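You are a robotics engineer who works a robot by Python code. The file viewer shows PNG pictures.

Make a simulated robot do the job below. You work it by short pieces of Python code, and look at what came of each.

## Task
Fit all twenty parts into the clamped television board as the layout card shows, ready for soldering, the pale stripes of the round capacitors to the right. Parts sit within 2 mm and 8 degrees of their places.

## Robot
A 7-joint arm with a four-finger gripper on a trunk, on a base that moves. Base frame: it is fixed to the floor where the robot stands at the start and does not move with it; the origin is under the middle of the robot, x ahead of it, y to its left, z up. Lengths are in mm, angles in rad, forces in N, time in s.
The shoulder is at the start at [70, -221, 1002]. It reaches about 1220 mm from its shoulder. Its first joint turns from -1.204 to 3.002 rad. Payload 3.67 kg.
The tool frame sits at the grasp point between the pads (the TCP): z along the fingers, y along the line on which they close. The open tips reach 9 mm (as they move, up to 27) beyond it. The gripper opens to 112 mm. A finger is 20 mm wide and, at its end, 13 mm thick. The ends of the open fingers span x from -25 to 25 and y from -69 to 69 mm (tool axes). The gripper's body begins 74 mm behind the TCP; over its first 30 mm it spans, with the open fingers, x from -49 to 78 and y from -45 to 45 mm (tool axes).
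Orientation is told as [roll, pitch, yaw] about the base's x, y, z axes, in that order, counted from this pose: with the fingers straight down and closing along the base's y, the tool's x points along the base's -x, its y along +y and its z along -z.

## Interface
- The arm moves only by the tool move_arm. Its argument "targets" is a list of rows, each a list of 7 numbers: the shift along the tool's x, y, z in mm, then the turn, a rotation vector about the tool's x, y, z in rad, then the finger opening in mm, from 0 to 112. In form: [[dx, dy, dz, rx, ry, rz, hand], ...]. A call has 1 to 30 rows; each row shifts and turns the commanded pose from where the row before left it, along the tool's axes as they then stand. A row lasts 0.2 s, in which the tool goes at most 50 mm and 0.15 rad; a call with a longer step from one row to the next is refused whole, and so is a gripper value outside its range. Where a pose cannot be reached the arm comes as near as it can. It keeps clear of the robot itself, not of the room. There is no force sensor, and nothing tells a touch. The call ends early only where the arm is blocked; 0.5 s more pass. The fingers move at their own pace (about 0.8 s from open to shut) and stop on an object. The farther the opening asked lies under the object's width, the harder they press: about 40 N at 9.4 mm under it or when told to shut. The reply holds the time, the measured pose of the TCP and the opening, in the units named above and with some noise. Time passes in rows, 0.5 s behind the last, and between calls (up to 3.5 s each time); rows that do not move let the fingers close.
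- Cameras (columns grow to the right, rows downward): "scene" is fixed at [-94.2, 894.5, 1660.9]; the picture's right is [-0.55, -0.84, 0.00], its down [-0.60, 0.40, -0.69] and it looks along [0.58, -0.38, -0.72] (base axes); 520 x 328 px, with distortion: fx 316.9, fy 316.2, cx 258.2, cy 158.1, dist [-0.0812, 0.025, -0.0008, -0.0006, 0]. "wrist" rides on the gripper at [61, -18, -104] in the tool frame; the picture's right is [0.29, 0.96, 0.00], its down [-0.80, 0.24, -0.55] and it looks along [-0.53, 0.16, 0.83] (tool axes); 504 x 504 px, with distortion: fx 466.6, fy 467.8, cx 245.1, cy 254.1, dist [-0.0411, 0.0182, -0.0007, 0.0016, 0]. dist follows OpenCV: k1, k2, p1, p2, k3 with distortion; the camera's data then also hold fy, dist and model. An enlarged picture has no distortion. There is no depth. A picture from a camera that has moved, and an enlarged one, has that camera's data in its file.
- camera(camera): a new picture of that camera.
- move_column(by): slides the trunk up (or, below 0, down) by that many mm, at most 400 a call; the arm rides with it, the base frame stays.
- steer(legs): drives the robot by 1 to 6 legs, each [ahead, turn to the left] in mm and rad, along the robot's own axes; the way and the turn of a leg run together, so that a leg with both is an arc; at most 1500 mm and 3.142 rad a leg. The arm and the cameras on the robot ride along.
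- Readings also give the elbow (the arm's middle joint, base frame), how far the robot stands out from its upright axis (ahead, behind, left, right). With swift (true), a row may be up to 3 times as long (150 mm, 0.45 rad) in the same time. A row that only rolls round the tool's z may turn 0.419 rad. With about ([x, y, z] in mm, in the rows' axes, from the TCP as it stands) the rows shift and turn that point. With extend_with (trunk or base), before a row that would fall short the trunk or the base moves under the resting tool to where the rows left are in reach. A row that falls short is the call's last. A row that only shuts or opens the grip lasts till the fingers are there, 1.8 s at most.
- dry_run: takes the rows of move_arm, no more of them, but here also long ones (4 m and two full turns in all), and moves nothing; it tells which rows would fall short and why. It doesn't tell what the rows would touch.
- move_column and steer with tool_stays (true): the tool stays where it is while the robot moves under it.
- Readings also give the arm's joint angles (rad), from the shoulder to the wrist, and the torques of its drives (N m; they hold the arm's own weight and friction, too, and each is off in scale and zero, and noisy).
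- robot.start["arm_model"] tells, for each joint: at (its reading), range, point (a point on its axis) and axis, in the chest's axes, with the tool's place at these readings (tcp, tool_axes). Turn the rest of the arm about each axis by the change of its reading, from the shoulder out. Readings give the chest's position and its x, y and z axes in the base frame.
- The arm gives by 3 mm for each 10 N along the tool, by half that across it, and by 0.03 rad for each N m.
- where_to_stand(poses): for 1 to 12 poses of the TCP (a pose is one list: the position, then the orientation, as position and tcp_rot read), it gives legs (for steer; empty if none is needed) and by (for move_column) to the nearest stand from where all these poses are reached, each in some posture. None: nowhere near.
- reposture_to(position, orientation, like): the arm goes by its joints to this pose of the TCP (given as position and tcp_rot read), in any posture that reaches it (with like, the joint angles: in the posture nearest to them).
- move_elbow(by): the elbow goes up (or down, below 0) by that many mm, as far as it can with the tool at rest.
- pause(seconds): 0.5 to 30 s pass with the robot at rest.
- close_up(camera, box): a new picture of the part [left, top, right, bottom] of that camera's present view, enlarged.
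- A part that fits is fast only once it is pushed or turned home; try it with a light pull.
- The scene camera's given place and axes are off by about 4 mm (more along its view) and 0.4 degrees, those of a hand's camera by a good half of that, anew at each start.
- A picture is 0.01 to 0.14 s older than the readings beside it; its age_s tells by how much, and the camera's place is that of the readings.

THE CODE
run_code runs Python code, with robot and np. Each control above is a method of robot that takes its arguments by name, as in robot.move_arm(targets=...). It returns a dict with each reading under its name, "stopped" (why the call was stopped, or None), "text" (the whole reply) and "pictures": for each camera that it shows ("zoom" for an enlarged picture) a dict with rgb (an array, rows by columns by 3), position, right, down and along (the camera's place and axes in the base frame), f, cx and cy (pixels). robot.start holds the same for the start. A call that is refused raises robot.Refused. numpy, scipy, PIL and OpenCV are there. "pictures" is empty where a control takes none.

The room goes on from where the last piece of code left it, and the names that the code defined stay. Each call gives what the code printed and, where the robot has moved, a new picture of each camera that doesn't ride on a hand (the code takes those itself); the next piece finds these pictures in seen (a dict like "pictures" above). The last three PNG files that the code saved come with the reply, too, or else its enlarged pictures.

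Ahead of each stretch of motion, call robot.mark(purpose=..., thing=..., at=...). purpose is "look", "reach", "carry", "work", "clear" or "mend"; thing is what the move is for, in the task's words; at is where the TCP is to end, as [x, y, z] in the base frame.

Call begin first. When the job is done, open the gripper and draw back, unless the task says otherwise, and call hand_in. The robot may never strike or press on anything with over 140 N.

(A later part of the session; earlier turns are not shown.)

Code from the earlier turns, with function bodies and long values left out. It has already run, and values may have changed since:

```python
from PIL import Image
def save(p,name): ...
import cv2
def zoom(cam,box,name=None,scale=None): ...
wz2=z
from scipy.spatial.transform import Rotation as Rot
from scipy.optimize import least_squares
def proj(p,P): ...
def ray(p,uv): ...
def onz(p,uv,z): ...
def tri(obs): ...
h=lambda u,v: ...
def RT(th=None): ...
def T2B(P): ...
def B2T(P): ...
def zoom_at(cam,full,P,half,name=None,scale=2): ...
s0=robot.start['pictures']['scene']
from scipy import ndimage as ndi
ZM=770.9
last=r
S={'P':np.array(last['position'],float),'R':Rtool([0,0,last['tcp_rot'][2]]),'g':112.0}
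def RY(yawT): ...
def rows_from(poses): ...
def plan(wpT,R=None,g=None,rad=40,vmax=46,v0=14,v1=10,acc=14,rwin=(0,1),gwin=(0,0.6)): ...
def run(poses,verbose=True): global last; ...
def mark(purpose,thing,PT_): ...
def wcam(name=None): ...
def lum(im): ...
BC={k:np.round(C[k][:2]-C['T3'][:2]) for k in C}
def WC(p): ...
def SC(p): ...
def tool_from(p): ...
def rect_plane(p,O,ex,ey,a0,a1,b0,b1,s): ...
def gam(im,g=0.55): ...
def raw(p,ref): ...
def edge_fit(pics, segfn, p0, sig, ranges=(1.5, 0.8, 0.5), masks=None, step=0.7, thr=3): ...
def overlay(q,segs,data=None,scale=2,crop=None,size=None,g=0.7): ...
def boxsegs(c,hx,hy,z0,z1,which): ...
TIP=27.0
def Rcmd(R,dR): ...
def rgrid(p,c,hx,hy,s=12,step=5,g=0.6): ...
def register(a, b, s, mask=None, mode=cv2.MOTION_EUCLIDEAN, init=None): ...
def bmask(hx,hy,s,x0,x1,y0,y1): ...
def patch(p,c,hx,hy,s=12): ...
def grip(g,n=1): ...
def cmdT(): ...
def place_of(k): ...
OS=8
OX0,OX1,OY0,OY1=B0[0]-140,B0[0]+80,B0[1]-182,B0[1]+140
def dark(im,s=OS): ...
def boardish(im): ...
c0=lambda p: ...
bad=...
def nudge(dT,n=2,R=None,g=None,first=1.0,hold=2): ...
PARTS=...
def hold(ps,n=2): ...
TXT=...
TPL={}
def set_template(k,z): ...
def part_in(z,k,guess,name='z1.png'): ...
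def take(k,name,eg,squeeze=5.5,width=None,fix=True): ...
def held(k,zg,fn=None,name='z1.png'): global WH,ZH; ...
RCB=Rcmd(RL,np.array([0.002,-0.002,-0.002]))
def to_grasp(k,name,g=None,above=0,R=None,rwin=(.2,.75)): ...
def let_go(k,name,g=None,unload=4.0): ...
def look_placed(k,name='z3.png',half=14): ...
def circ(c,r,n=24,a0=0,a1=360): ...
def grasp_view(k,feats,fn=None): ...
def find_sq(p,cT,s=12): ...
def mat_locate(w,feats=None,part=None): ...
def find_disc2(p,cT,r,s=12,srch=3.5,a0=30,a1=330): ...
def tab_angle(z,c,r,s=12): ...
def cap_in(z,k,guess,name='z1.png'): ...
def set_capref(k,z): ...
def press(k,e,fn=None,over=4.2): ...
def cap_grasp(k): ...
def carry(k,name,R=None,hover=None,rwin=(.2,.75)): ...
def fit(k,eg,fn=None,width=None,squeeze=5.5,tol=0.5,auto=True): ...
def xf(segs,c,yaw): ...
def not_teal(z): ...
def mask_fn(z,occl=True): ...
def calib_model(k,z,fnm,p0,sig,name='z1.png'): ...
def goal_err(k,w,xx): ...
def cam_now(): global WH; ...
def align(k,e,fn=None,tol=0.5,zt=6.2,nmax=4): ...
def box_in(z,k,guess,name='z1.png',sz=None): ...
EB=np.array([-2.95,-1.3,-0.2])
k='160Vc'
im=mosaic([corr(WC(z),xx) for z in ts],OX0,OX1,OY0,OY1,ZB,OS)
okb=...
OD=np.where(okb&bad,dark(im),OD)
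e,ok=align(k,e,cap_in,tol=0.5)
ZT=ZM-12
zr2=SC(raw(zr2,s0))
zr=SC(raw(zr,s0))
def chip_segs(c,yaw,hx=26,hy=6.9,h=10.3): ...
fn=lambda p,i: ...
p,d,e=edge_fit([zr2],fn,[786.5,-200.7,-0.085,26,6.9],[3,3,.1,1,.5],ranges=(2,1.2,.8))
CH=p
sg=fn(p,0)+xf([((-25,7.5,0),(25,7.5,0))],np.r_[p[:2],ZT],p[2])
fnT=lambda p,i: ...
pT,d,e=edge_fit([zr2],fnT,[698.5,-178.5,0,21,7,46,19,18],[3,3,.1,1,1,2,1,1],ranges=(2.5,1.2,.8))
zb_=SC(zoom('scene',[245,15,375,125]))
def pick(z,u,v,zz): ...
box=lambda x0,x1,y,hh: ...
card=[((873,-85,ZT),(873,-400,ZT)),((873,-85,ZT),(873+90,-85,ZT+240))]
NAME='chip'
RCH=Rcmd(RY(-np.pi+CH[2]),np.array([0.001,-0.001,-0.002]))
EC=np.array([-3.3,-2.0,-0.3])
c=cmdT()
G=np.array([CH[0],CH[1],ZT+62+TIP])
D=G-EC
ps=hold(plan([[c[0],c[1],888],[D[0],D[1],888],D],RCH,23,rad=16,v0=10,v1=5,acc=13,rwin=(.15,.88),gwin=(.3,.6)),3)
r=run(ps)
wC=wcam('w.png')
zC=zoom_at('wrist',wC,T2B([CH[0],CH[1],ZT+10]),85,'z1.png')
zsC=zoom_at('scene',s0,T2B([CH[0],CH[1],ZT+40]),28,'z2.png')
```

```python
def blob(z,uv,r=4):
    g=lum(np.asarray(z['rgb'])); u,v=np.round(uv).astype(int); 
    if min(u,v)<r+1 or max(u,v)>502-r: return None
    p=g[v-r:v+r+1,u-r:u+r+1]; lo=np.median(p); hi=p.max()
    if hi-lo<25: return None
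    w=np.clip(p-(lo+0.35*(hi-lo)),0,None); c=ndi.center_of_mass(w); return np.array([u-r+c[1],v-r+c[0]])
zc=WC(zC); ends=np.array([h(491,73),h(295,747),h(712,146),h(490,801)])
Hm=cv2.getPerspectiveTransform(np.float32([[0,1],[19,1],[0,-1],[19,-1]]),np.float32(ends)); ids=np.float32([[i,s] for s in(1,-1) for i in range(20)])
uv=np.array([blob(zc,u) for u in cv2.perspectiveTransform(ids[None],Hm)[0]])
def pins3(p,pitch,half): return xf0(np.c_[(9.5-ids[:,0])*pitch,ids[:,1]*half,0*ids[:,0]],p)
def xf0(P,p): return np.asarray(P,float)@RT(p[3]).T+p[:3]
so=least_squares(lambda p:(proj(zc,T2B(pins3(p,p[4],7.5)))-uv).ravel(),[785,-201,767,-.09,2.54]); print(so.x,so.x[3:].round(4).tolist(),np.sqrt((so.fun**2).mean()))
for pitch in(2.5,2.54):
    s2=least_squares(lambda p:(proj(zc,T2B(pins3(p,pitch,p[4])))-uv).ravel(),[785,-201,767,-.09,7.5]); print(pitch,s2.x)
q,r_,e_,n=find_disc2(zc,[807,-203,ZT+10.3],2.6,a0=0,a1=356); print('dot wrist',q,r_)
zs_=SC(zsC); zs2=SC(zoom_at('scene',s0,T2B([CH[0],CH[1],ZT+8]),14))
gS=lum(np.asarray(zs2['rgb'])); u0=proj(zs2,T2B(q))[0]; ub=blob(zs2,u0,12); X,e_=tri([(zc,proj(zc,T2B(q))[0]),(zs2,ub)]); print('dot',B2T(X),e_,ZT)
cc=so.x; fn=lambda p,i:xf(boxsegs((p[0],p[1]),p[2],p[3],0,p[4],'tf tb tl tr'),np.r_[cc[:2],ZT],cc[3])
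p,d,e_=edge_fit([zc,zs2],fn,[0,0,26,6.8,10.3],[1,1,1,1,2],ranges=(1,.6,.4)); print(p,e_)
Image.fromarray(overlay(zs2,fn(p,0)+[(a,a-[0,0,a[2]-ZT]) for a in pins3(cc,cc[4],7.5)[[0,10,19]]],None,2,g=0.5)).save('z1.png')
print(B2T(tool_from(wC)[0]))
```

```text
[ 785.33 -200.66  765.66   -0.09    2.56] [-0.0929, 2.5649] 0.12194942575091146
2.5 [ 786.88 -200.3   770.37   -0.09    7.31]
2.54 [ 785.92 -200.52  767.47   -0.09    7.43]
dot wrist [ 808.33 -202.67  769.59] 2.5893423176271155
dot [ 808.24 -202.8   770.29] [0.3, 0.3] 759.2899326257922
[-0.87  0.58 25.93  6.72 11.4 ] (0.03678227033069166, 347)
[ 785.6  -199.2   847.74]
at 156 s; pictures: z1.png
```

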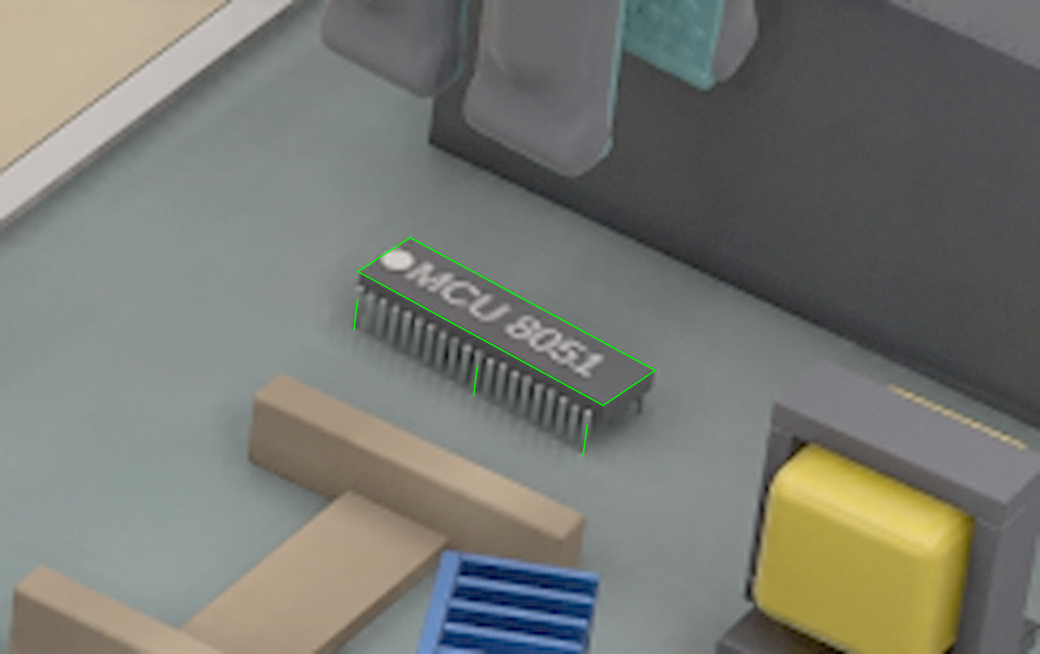

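```python
HOVER=7.8
CHP=np.array([785.9,-200.5,767.47,-0.0929]); PITCH_C=2.54; HALF_C=7.43
def chip_fit(z,g,name='z1.png',sz=3.0):
    # g: guess of [pin-top centre xyz, yaw]; uses the pin tops and the dot
    p=np.array(g,float); P0=np.c_[(9.5-ids[:,0])*PITCH_C,ids[:,1]*HALF_C,0*ids[:,0]]; DOT=np.array([22.6,0,2.95])
    q,r_,e_,n=find_disc2(z,xf0([DOT],p)[0],2.59,a0=0,a1=356); p[:2]+=(q-xf0([DOT],p)[0])[:2]; dot=proj(z,T2B(q))[0]
    for it in range(2):
        U=proj(z,T2B(xf0(P0,p))); B=[blob(z,u,5 if it==0 else 4) for u in U]; g_=np.asarray(z['rgb']).astype(float)
        ok=np.array([b is not None and np.ptp(g_[int(round(b[1])),int(round(b[0]))])<0.3*g_[int(round(b[1])),int(round(b[0]))].max() for b in B]); Ob=np.array([b for b,o in zip(B,ok) if o])
        so=least_squares(lambda x:np.r_[(proj(z,T2B(xf0(P0[ok],x)))-Ob).ravel()/0.3,(proj(z,T2B(xf0([DOT],x)))[0]-dot)/1.0,(x[2]-g[2])/sz],p,x_scale=[1,1,1,.02],loss='cauchy'); p=so.x
    im=overlay(z,xf(boxsegs((0,0),26,6.75,0,2.95,'tf tb tl tr'),p[:3],p[3]),None,2,g=0.6)
    for u in proj(z,T2B(xf0(P0,p))): cv2.circle(im,(int(2*u[0]+.5),int(2*u[1]+.5)),5,(255,0,0),1)
    Image.fromarray(im).save(name); print('   chip',p[:3],round(p[3],4),'n',ok.sum(),'med',np.median(abs(so.fun))*0.3,'dot res',so.fun[-3:-1]); return p
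p=chip_fit(zc,CHP)
TXT['chip']=(12,30,(-2.5,5.5,-22,25.5))
def rpatch(z,c,yaw,hx,hy,s=12):  # patch turned so that the chip's dot end is on the left
    R=RT(yaw-np.pi/2); ex=T2B(R@[0,-1,0]); ey=T2B(R@[-1,0,0]); return rect_plane(z,T2B(c),ex,ey,-hy,hy,-hx,hx,s)
TPL['chip']=rpatch(zc,p[:3]+[0,0,2.95],p[3],12,30)
Pn=B2T(tool_from(wC)[0]); goal=np.r_[p[:2]+[-0.4*np.cos(p[3]),0],p[2]+2.95-5+1.2+26.6]; print(goal-Pn)
mark('reach','chip',goal)
run(hold(plan([cmdT()+(goal-Pn)*[1,1,0.3],cmdT()+goal-Pn],None,22,vmax=22,v0=8,v1=3,acc=7),3))
w=wcam('w.png'); z=WC(zoom_at('wrist',w,T2B(p[:3]+[1,0,0]),125)); p2=chip_fit(z,p)
Pn,Rn=tool_from(w); print('chip in tool',Rn.T@(T2B(p2[:3]+[0,0,2.95])-Pn),'tool yaw',Rot.from_matrix(RT().T@Rn@np.diag([-1.,1,-1])).as_euler('xyz').round(4).tolist())
zoom_at('scene',s0,T2B([CH[0],CH[1],ZT+20]),20,'z2.png'); print()
```

```text
chip [ 785.93 -200.52  767.48] -0.0931 n 40 med 0.07010635117757147 dot res [0.03 0.66]
[ -0.07  -1.32 -54.51]
t 158.3 cmd [ 788.59 -200.71  794.08] meas-cmd [-2.54 -0.85 -1.18] rot mrad [-1.2 -2.8 -1. ] grip 21.7 tq [44.8, -11.55, 16.41, -1.21, 0.16, -0.59, 0.03]
Traceback (most recent call last):
  File "code86", line 23, in <module>
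    w=wcam('w.png'); z=WC(zoom_at('wrist',w,T2B(p[:3]+[1,0,0]),125)); p2=chip_fit(z,p)
                                                                         ~~~~~~~~^^^^^
  File "code86", line 11, in chip_fit
    so=least_squares(lambda x:np.r_[(proj(z,T2B(xf0(P0[ok],x)))-Ob).ravel()/0.3,(proj(z,T2B(xf0([DOT],x)))[0]-dot)/1.0,(x[2]-g[2])/sz],p,x_scale=[1,1,1,.02],loss='cauchy'); p=so.x
  File "code86", line 11, in <lambda>
    so=least_squares(lambda x:np.r_[(proj(z,T2B(xf0(P0[ok],x)))-Ob).ravel()/0.3,(proj(z,T2B(xf0([DOT],x)))[0]-dot)/1.0,(x[2]-g[2])/sz],p,x_scale=[1,1,1,.02],loss='cauchy'); p=so.x
                                     ~~~~~~~~~~~~~~~~~~~~~~~~~~^~~
ValueError: operands could not be broadcast together with shapes (0,2) (0,)
at 158 s; pictures: scene, z1.png, w.png
```

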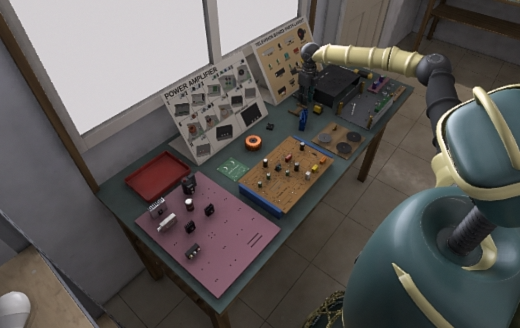

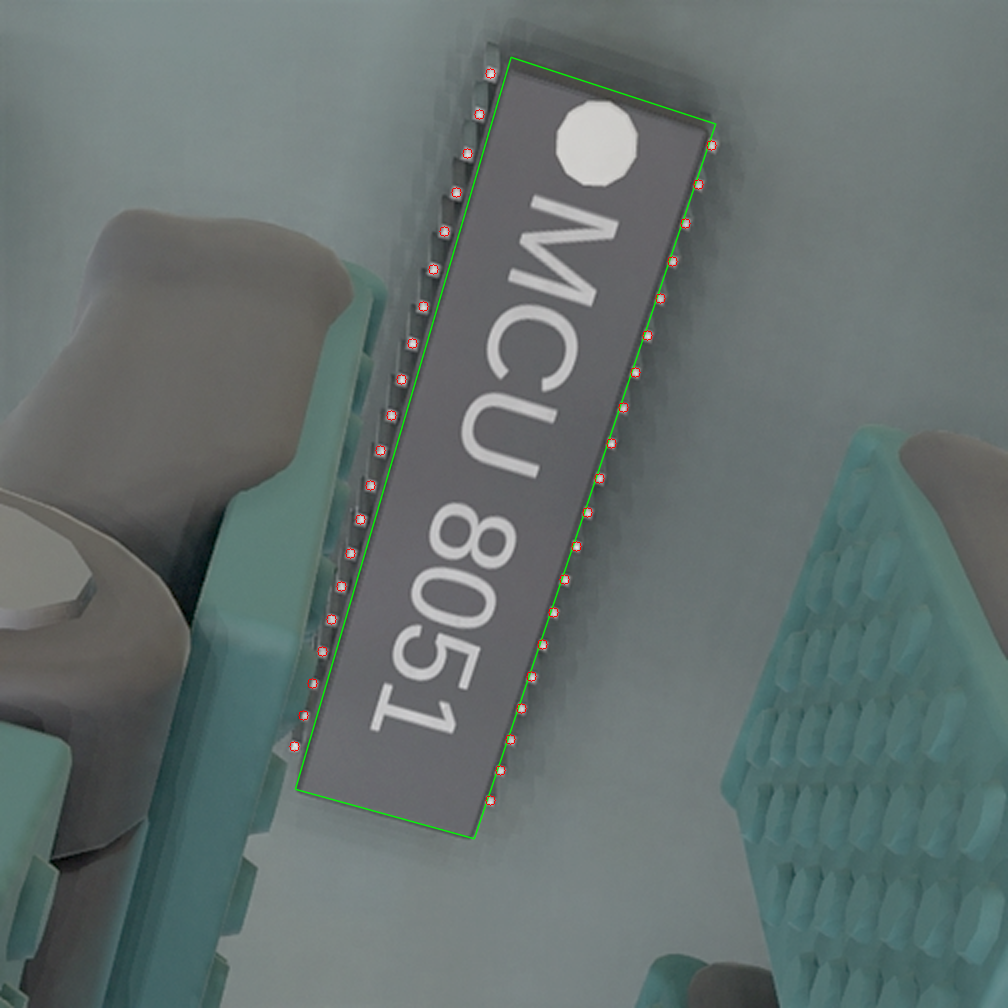

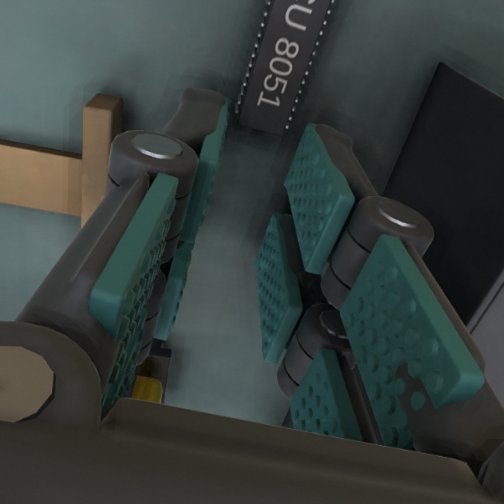

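```python
print(last['text'])
zs3=SC(zoom_at('scene',s0,T2B([CH[0]+20,CH[1],ZT+15]),24,'z2.png'))
zw=WC(zoom('wrist',[190,0,370,180],'z1.png',2))
```

```text
time_s: 158.3
position: [810.8, 33.2, 792.9]
tcp_rot: [0.002, 0.002, -2.938]
grip_width: 21.7
joint angles: [1.951, 0.969, 0.981, 1.314, 1.848, 1.368, 0.241]
joint torques: [44.8, -11.55, 16.41, -1.21, 0.16, -0.59, 0.03]
elbow: [369.9, -136.5, 1098.9]
joints allow a turn about the tool's z of: [2.793, -3.142]
trunk travel left (down, up): [-450.0, 390.0]
robot x, y, heading: [-116.9, 417.3, 0.191]
stands out: [928.0, 280.0, 300.0, 724.0]
chest position: [-116.4, 413.6, 1001.9]
chest axes: [[0.982, 0.1886, -0.0003], [-0.1886, 0.982, 0.0008], [0.0005, -0.0007, 1.0]]
at 158 s; pictures: z2.png, z1.png
```

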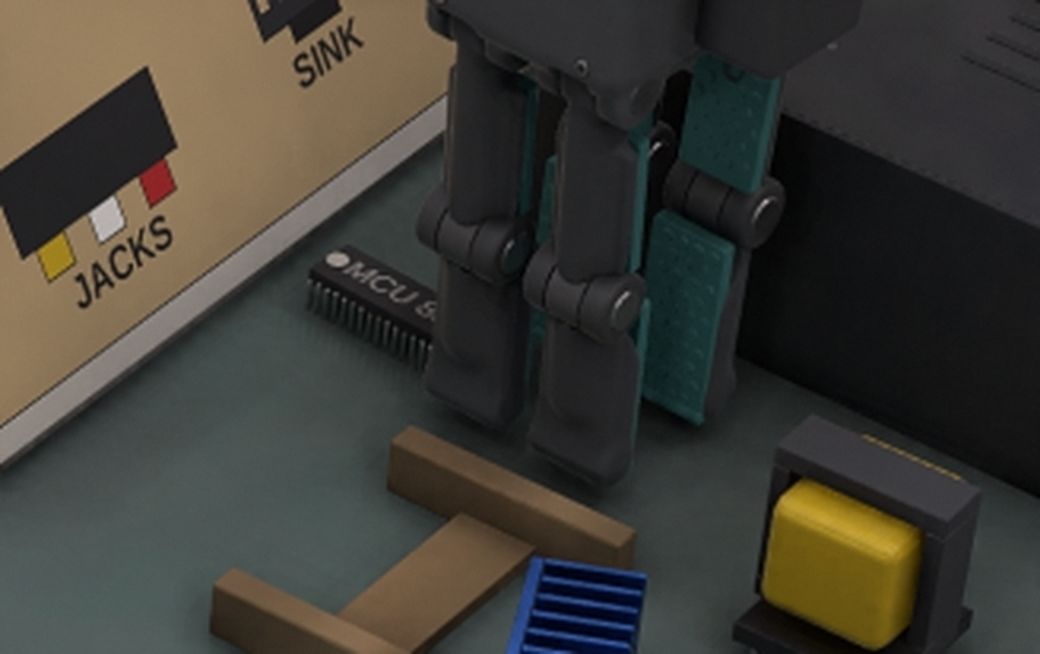

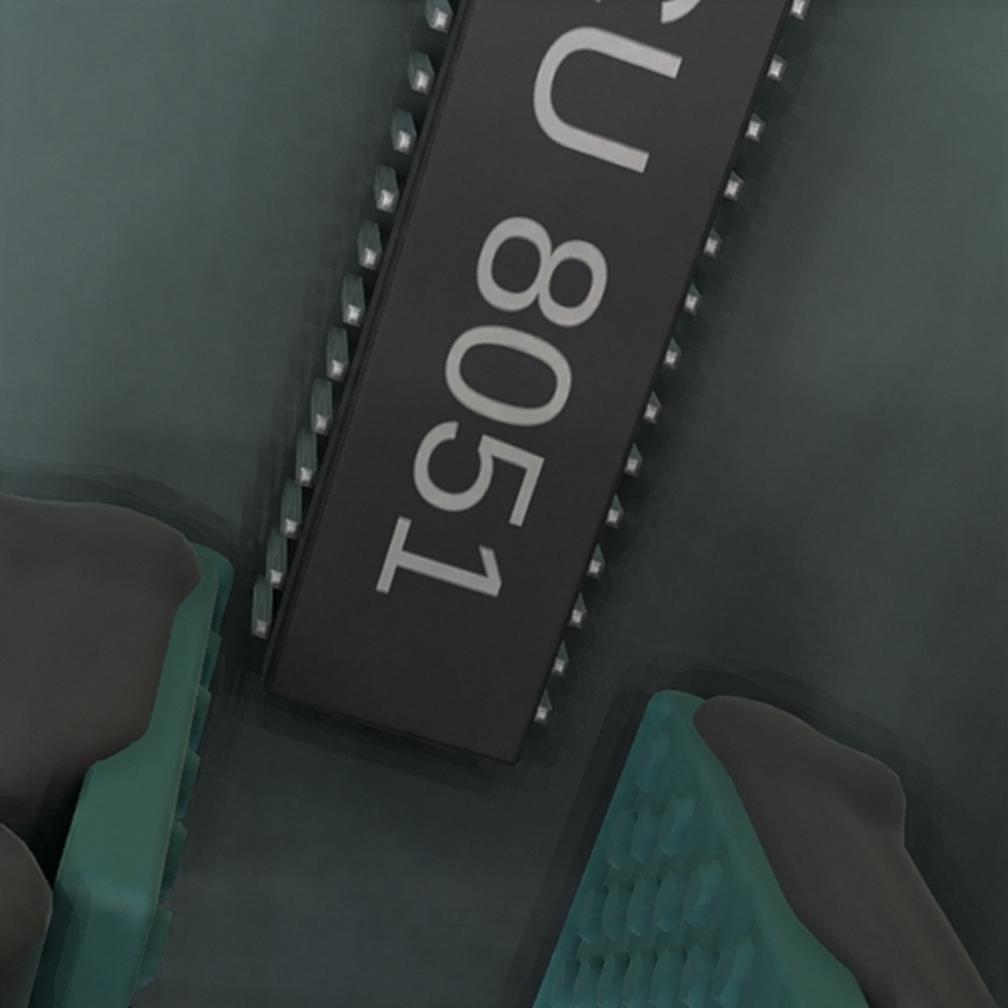

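```python
def onY(z,uv,Y):
    d=B2T(ray(z,uv)[0]); o=B2T(z['position']); return o+d*(Y-o[1])/d[1]
bl=B2T(onz(zb_,h(313,549),ZT)[0]); tl=onY(zb_,h(170,181),bl[1]); print(bl,tl,np.degrees(np.arctan2(tl[0]-bl[0],tl[2]-bl[2])))
print('top right at same height',B2T(onz(zb_,h(492,9),tl[2])[0]),'bottom edge',B2T(onz(zs3,[h(5,462),h(420,155)],ZT)))
ends=np.array([h(439,17),h(260,627),h(776,68),h(542,713)]); idn=np.float32([[9,1],[19,1],[7,-1],[19,-1]])
for i0,i1 in((8,7),(8,6),(9,7)):
    idn=np.float32([[i0,1],[19,1],[i1,-1],[19,-1]])
    so=least_squares(lambda x:(proj(zw,T2B(xf0(np.c_[(9.5-idn[:,0])*PITCH_C,idn[:,1]*HALF_C,0*idn[:,0]],x)))-ends).ravel(),[830,-205,767,-.09]); print(i0,i1,so.x,so.x[3].round(4),np.abs(so.fun).max())
print(B2T(tool_from(wcam())[0]),'dot by scene',B2T(onz(zs3,h(337,260),ZT+11)[0]))
```

```text
[871.7  -84.9  759.29] [1018.33  -84.9  1025.73] 28.82573586507854
top right at same height [1010.94 -499.58 1025.73] bottom edge [[ 873.87 -108.87  759.29]
 [ 871.49 -265.38  759.29]]
8 7 [ 829.92 -203.42  767.91   -0.09] -0.0948 0.497625788622031
8 6 [ 828.23 -204.1   762.4    -0.12] -0.1181 14.550395919554376
9 7 [ 831.23 -203.3   771.34   -0.12] -0.12 17.099795512809237
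[ 783.38 -200.64  792.45] dot by scene [ 853.44 -205.17  770.29]
at 158 s; pictures: none, as the robot has not moved
```

```python
p=np.array([829.92,-203.42,767.91,-0.0948]); Pn=B2T(tool_from(wcam())[0]); goal=np.r_[p[:2]+[-0.4,0],p[2]+2.95-5+0.9+26.6]; d=goal-Pn; print(d)
c=cmdT(); mark('mend','chip',goal)
run(hold(plan([c+[0,0,13],c+d+[0,0,13],c+d],None,None,rad=7,vmax=18,v0=7,v1=3,acc=6),3))
w=wcam('w.png'); z=WC(zoom_at('wrist',w,T2B(p[:3]+[1,0,0]),125)); zoom_at('scene',s0,T2B(p[:3]+[0,0,10]),20,'z2.png')
p2=chip_fit(z,p)
Pn,Rn=tool_from(w); print('chip top in tool',Rn.T@(T2B(p2[:3]+[0,0,2.95])-Pn),'tool yaw',Rot.from_matrix(RT().T@Rn@np.diag([-1.,1,-1])).as_euler('xyz').round(4).tolist())
```

```text
[46.14 -2.78  0.91]
t 160.5 cmd [ 834.73 -203.49  794.99] meas-cmd [-2.23  0.5   0.51] rot mrad [-1.2 -2.8 -1. ] grip 21.7 tq [48.22, -9.76, 15.39, -2.42, 0.2, -0.62, 0.06]
   chip [ 831.31 -202.48  768.92] -0.0931 n 40 med 0.10652336581613044 dot res [0.06 0.54]
chip top in tool [-0.53  0.14 22.97] tool yaw [0.0011, -0.0003, 3.054]
at 160 s; pictures: scene, w.png, z2.png, z1.png
```

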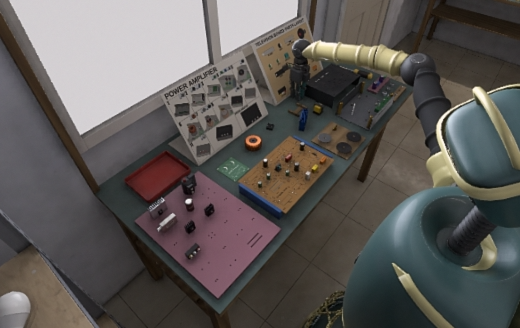

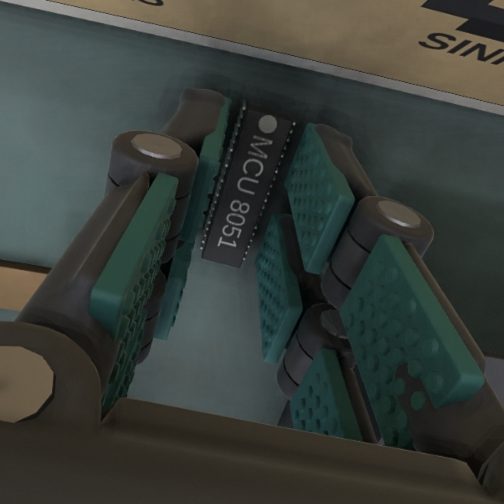

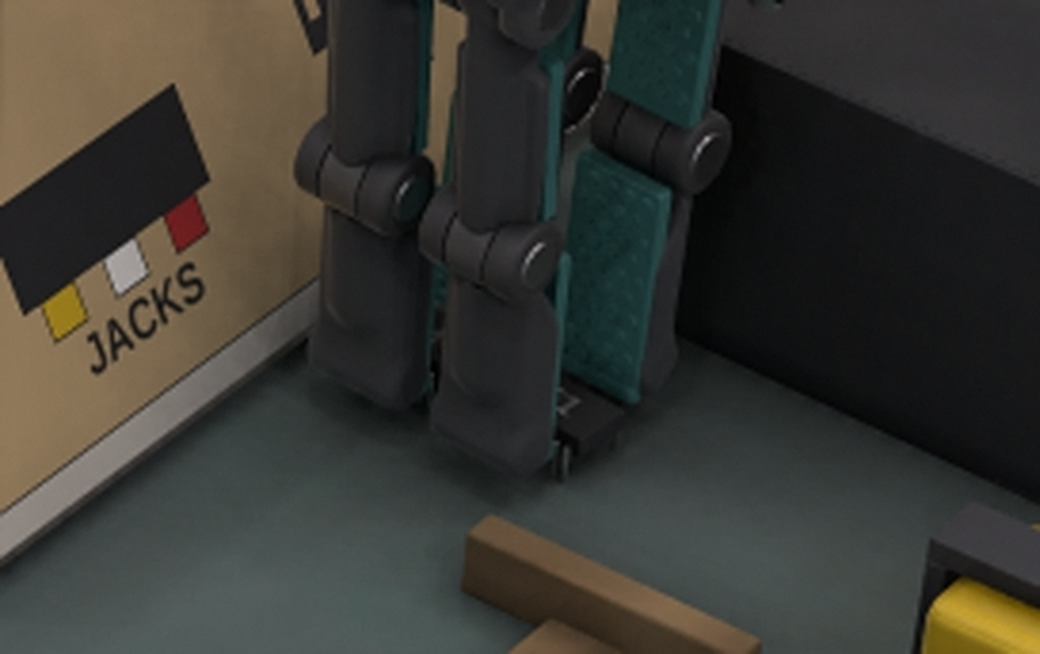

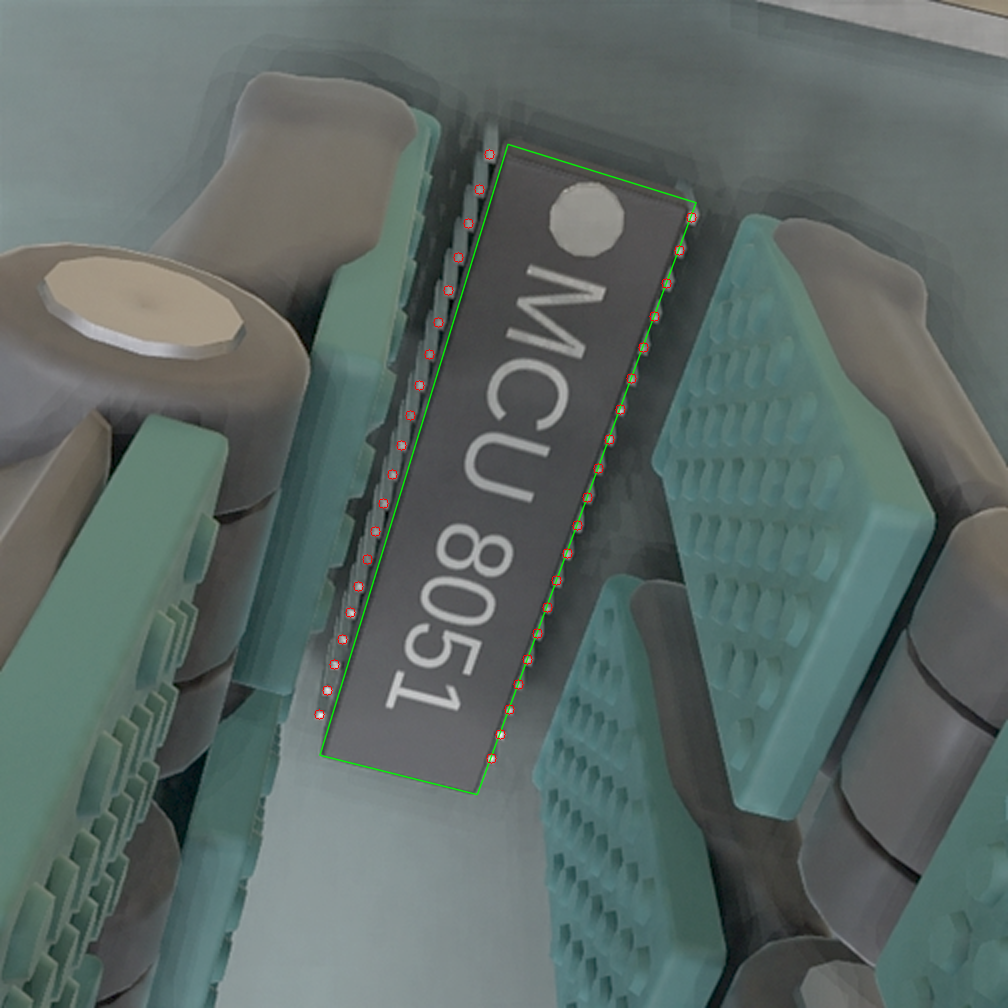

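```python
mark('reach','chip',goal)
nudge([0,0,-1.1],1,hold=1); grip(7.0)
w=wcam(); z=WC(zoom_at('wrist',w,T2B(p2[:3]+[1,0,0]),125)); zoom_at('scene',s0,T2B(p[:3]+[0,0,10]),16,'z2.png')
p3=chip_fit(z,p2)
Pn,Rn=tool_from(w); CT=Rn.T@(T2B(p3[:3]+[0,0,2.95])-Pn); print('chip top in tool',CT,'tool yaw',Rot.from_matrix(RT().T@Rn@np.diag([-1.,1,-1])).as_euler('xyz').round(4).tolist())
```

```text
t 161.8 cmd [ 834.73 -203.49  793.89] meas-cmd [-2.17  0.69  1.21] rot mrad [-1.2 -2.8 -1. ] grip 21.7 tq [48.54, -9.56, 15.31, -2.01, 0.14, -0.63, 0.02]
t 162.9 cmd [ 834.73 -203.49  793.89] meas-cmd [-2.31  0.21  1.61] rot mrad [ 0.9 -2.  -1. ] grip 13.7 tq [47.89, -9.58, 15.22, -1.99, 0.05, -0.69, 0.1]
   chip [ 833.8  -201.87  773.37] -0.1062 n 8 med 0.8076029703405538 dot res [ 2.79 -4.36]
chip top in tool [ 1.98 -0.98 18.52] tool yaw [-0.0007, -0.0009, 3.054]
at 163 s; pictures: scene, z2.png, z1.png
```

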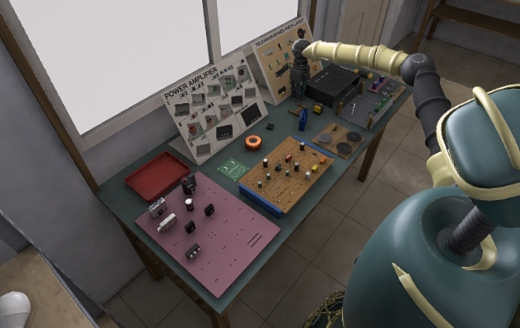

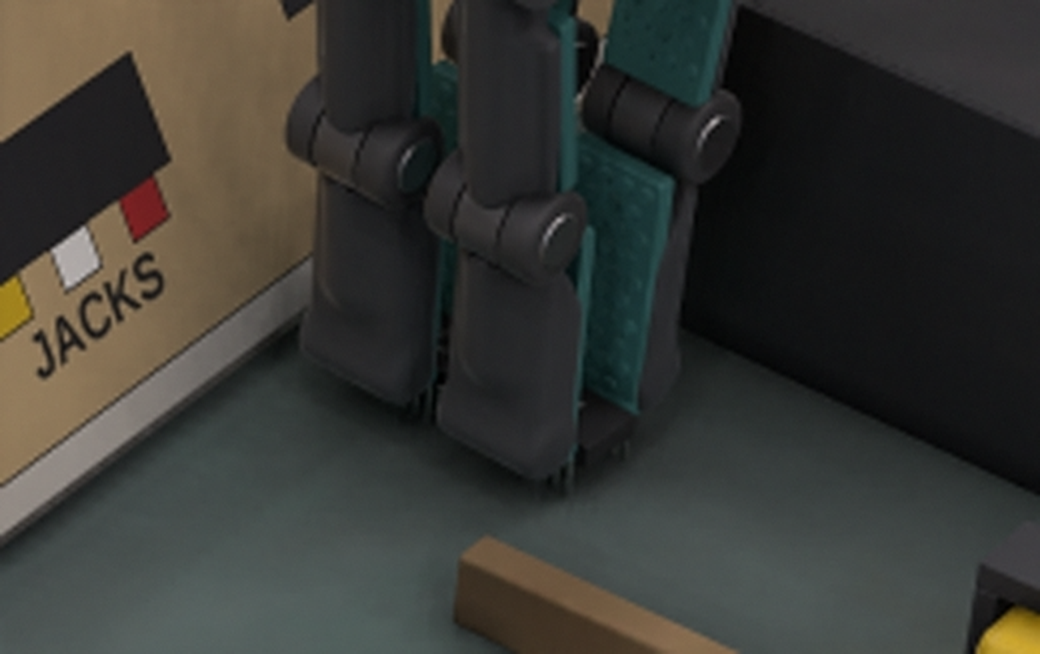

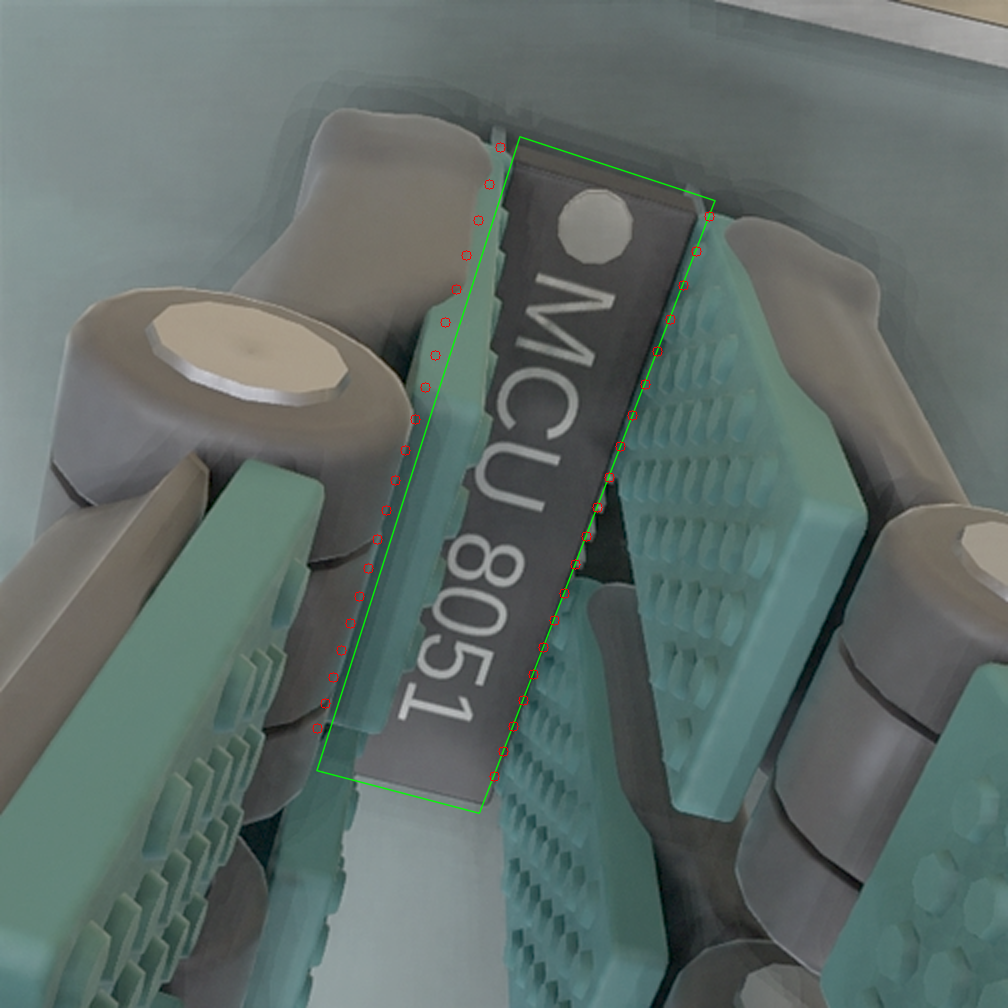

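```python
def chip_txt(z,c,yaw,name='z1.png'):
    c=np.array(c,float); cam=B2T(z['position']); hx,hy,mb=TXT['chip']; mask=bmask(hx,hy,12,*mb)
    for it in range(3):
        B=rpatch(z,c,yaw,hx,hy); d,a,s,q=register(TPL['chip'],B,12,mask); c=cam+(c+RT(yaw-np.pi/2)@np.r_[d,0]-cam)/(1+s); yaw+=a
    if name: Image.fromarray(np.vstack([gam(rpatch(z,c,yaw,hx,hy),.6),gam(TPL['chip'],.6)])).save(name)
    return c,yaw,q
c,yw,q=chip_txt(z,p2[:3]+[0,0,2.95],p2[3]); CT=Rn.T@(T2B(c)-Pn); print(c,yw,q,'in tool',CT)
```

```text
[ 831.76 -202.59  772.2 ] -0.08437898386472509 0.966205358505249 in tool [ 0.01 -0.08 22.65]
at 163 s; pictures: z1.png
```

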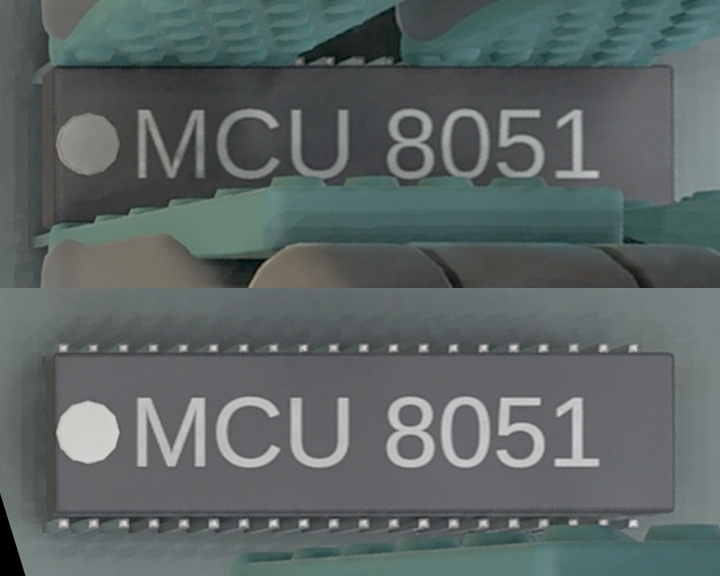

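```python
PARTS['chip'].update(h=5.0,off=np.array([0,0,CT[2]+5.0]),half=125,w=14)
mark('carry','chip',place_of('IC1')+PARTS['chip']['off'])
run(plan([cmdT()+[0,0,12]],vmax=8,v0=3,v1=6,acc=3))
w=wcam(); Pn,Rn=tool_from(w); cg=B2T(Pn+Rn@CT); z=WC(zoom_at('wrist',w,T2B(cg),125)); c,yw,q=chip_txt(z,cg,yw); print(c,yw,q,'in tool',Rn.T@(T2B(c)-Pn))
zoom_at('scene',s0,T2B(cg),16,'z2.png'); print()
```

```text
t 163.9 cmd [ 834.73 -203.49  805.89] meas-cmd [-2.27 -0.32  0.81] rot mrad [ 0.9 -2.  -1. ] grip 13.7 tq [47.61, -9.44, 15.51, -2.17, 0.21, -0.8, 0.01]
[ 830.65 -204.49  783.35] -0.08405207680596406 0.9684725999832153 in tool [-0.01 -0.08 22.68]
at 164 s; pictures: scene, z1.png, z2.png
```

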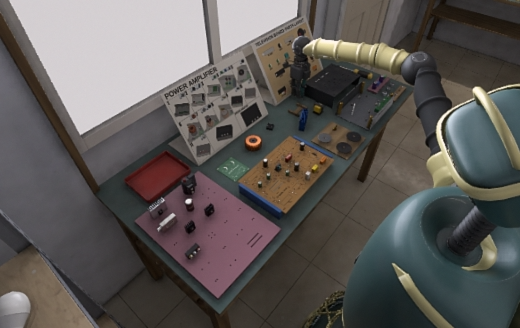

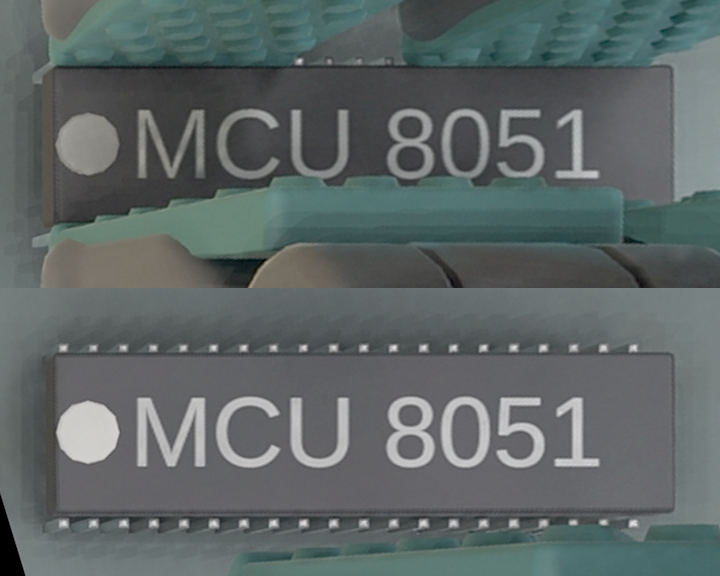

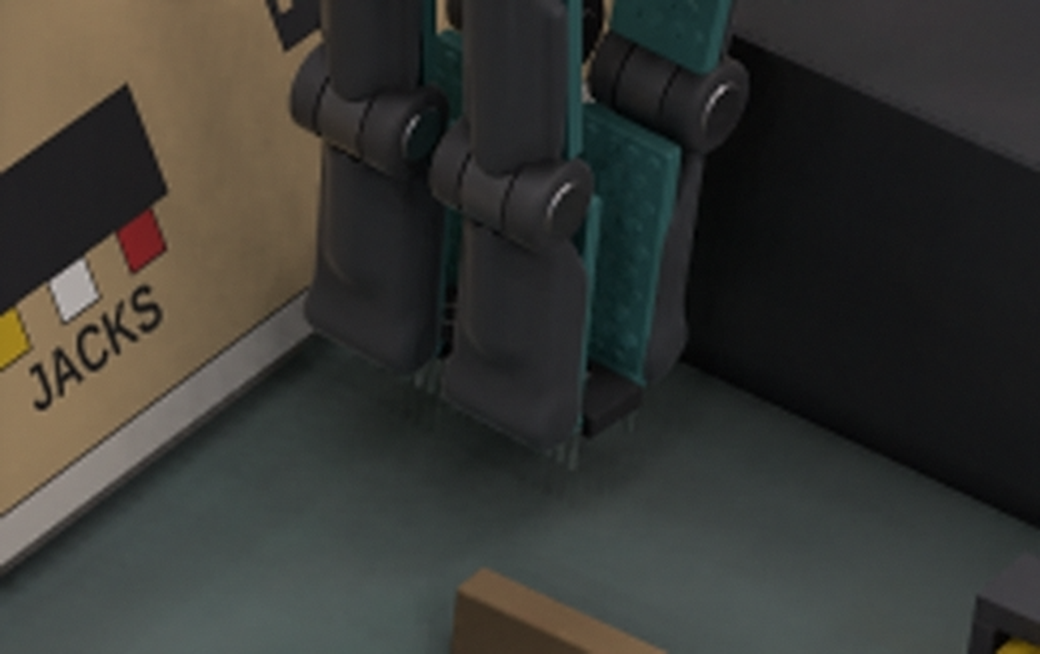

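```python
cI=place_of('IC1'); im_=lum(patch(c0(wz2),cI,12,31,10)); 
pr=im_[:,100:520].mean(1); pc=np.r_[im_[42:48],im_[192:198]].mean(0)
def dk(pr,a,b): 
    w_=np.clip((pr[a:b].max()+pr[a:b].min())/2-pr[a:b],0,None); return a+(w_*np.arange(b-a)).sum()/w_.sum()
print('slots X',12-(dk(pr,32,58)+.5)/10,12-(dk(pr,182,208)+.5)/10); g_=np.gradient(pc); print('ends Y',31-(g_[35:70].argmin()+35+.5)/10,31-(g_[550:585].argmax()+550+.5)/10)
def chip_in(z,k,guess,name='z1.png'):
    c,yw,q=chip_txt(z,np.array(guess)+[0,0,5],np.pi/2,name); return c-[0,0,5],yw-np.pi/2,q
k='chip'; c=cmdT(); D=cI+PARTS[k]['off']+[0,0,8.2]-EB
run(hold(plan([[c[0]-8,c[1],884],[D[0],D[1],884],D],RCB,rad=[25,12],v0=10,v1=3,acc=12,rwin=(.25,.75)),3))
e,a=held(k,8.2,chip_in); zoom_at('scene',s0,T2B(cI+[0,0,10]),16,'z2.png'); save(WH[0],'w.png')
```

```text
slots X 7.296067272151213 -7.4572157590272035
ends Y 24.65 -26.85
t 170.0 cmd [564.32 317.41 835.71] meas-cmd [-3.16 -0.82  1.49] rot mrad [ 4.  -2.   3.9] grip 13.7 tq [39.52, -3.09, 15.21, -0.72, 0.14, -0.74, 0.13]
  located n 91 med 0.025 corr [-0.45 -0.76 -0.3 ] [ 1.9 -0.7  0.5] sd [0.06 0.05 0.04] [0.3 0.3 0.2]
  part-place [-1.22 -0.47  7.88] yaw mrad 6.9 q 0.959 | in hand [-0.06 -0.14  0.32] true-cmd [-4.23 -1.91 -0.2 ] tilt [ 3.  -0.   6.3]
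at 170 s; pictures: scene, z1.png, z2.png, w.png
```

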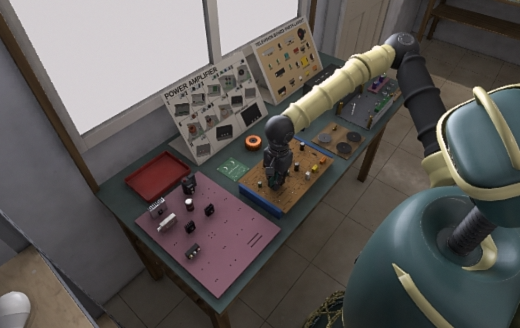

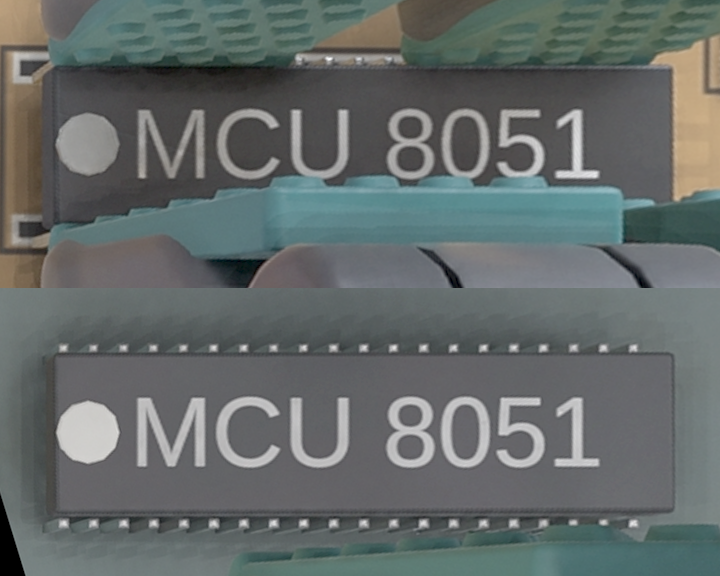

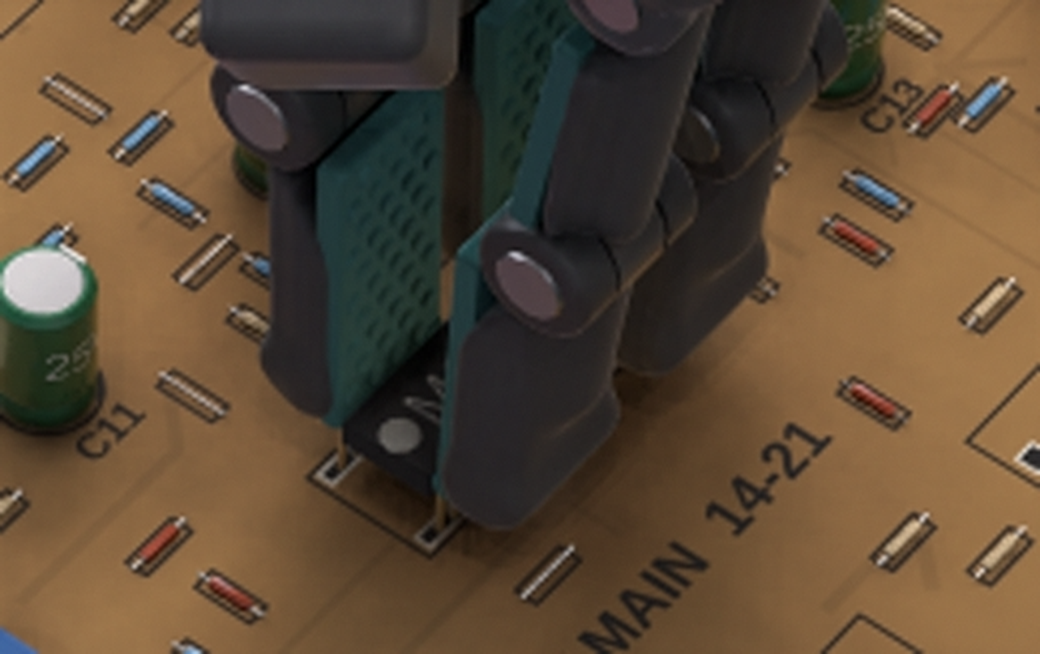

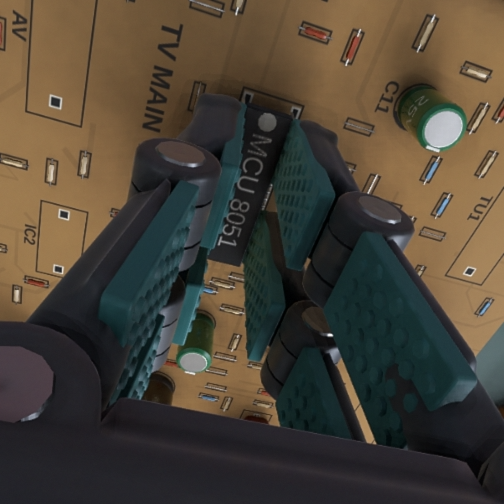

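```python
Image.fromarray(np.vstack([rgrid(c0(wz2),cI,12,34,14),rgrid(ZH,cI,12,34,14)])).save('z1.png')
im_=lum(patch(c0(wz2),cI,12,34,10)); pc=im_[80:160].mean(0); print('outline Y',34-(dk(pc,55,85)+.5)/10,34-(dk(pc,605,640)+.5)/10, cI)
```

```text
outline Y 26.31834607729077 -28.297761233319726 [561.37 316.11 799.67]
at 170 s; pictures: z1.png
```

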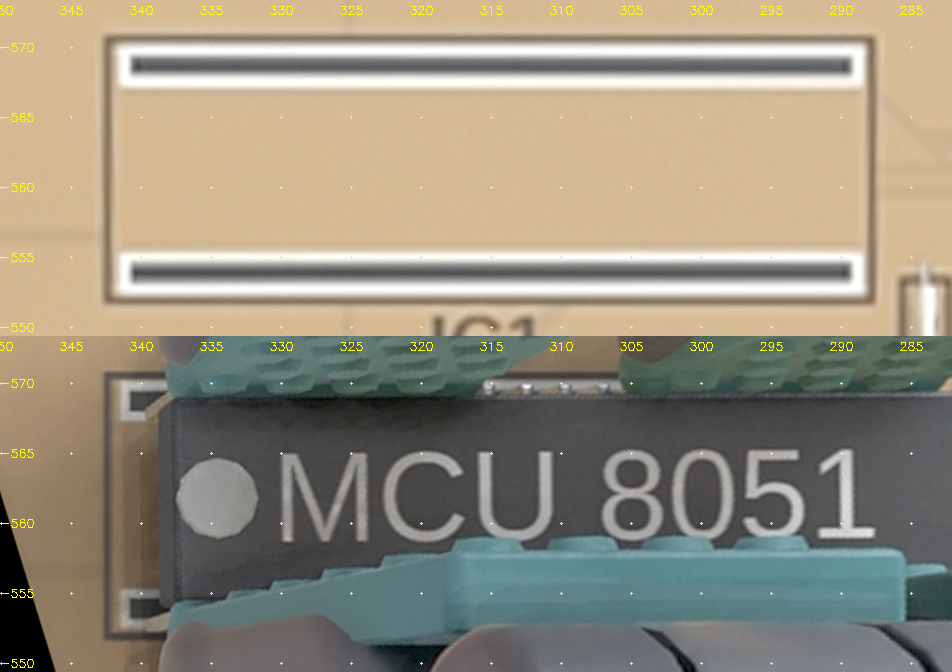

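```python
BC['IC1']=np.array([-42.05,65.0]); cI=place_of('IC1'); e=e+[0.05,1.0,0]; EB=np.array([-3.3,-1.5,-0.2])
align.__defaults__=(None,0.5,7.0,4)
R1=Rot.from_rotvec([0,0,-0.004]).as_matrix()@S['R']
nudge([0.9,-0.4,-0.8],1,R=R1,hold=3); e,a=held(k,7,chip_in)
if abs(e[0])>0.35 or abs(e[1])>0.8:
    e,ok=align(k,e,chip_in,tol=0.4); e,a=held(k,7,chip_in)
Image.fromarray(rgrid(ZH,cI,12,34,14)).save('z2.png')
```

```text
t 170.9 cmd [565.22 317.01 834.91] meas-cmd [-3.18 -1.31  0.89] rot mrad [ 3.  -1.  -0.1] grip 13.7 tq [38.81, -3.74, 15.6, -0.91, 0.13, -0.73, 0.05]
  located n 91 med 0.026 corr [-0.01  0.17  0.83] [ 1.2 -1.5  0.1] sd [0.06 0.05 0.04] [0.3 0.4 0.2]
  part-place [0.06 0.05 6.87] yaw mrad -1.9 q 0.958 | in hand [-0.11 -0.07  0.28] true-cmd [-3.95 -1.91 -0.45] tilt [ 3.2  0.6 -2.4]
at 171 s; pictures: scene, z1.png, z2.png
```

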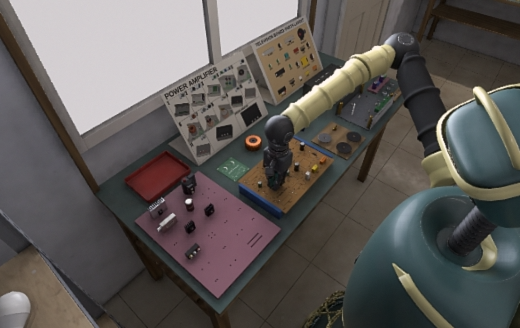

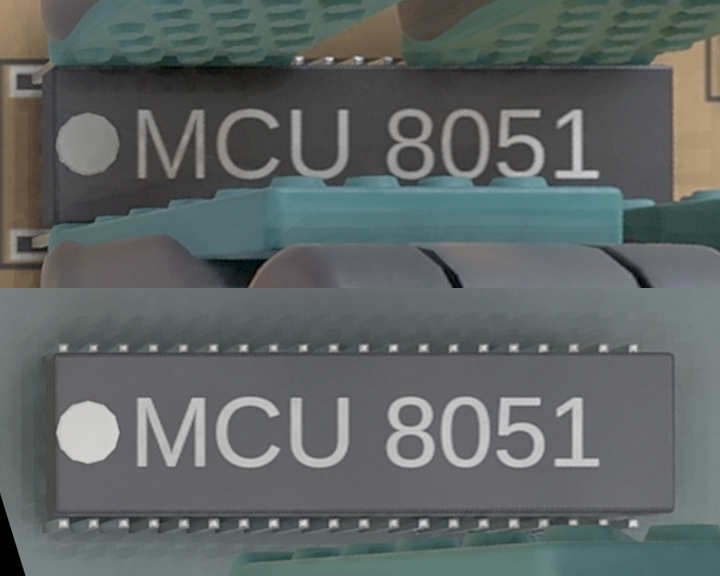

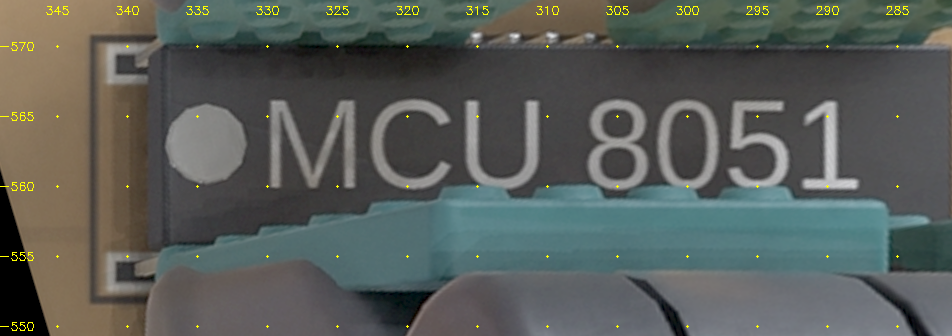

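```python
mark('work','chip',cI+PARTS[k]['off'])
nudge([0,0,-6],4,hold=1); e,a=held(k,3,chip_in)
if e[2]<4.2:
    nudge([0,0,-4.8],3,hold=1); e,a=held(k,0.5,chip_in)
zoom_at('scene',s0,T2B(cI+[0,0,5]),16,'z2.png'); print()
```

```text
t 172.0 cmd [565.22 317.01 828.91] meas-cmd [-2.82 -2.56  2.69] rot mrad [ 3.  -6.   1.9] grip 13.7 tq [34.02, -4.72, 10.94, 1.78, 1.01, -0.44, 0.06]
  located n 88 med 0.024 corr [-0.83 -0.05 -0.51] [ 1.2 -2.1 -0.4] sd [0.06 0.05 0.04] [0.3 0.4 0.2]
  part-place [-0.03 -0.08  4.2 ] yaw mrad -2.3 q 0.957 | in hand [-0.29 -0.07  0.24] true-cmd [-4.22 -2.05  2.85] tilt [ 2.8 -5.7 -2.6]
at 172 s; pictures: scene, z1.png, z2.png
```

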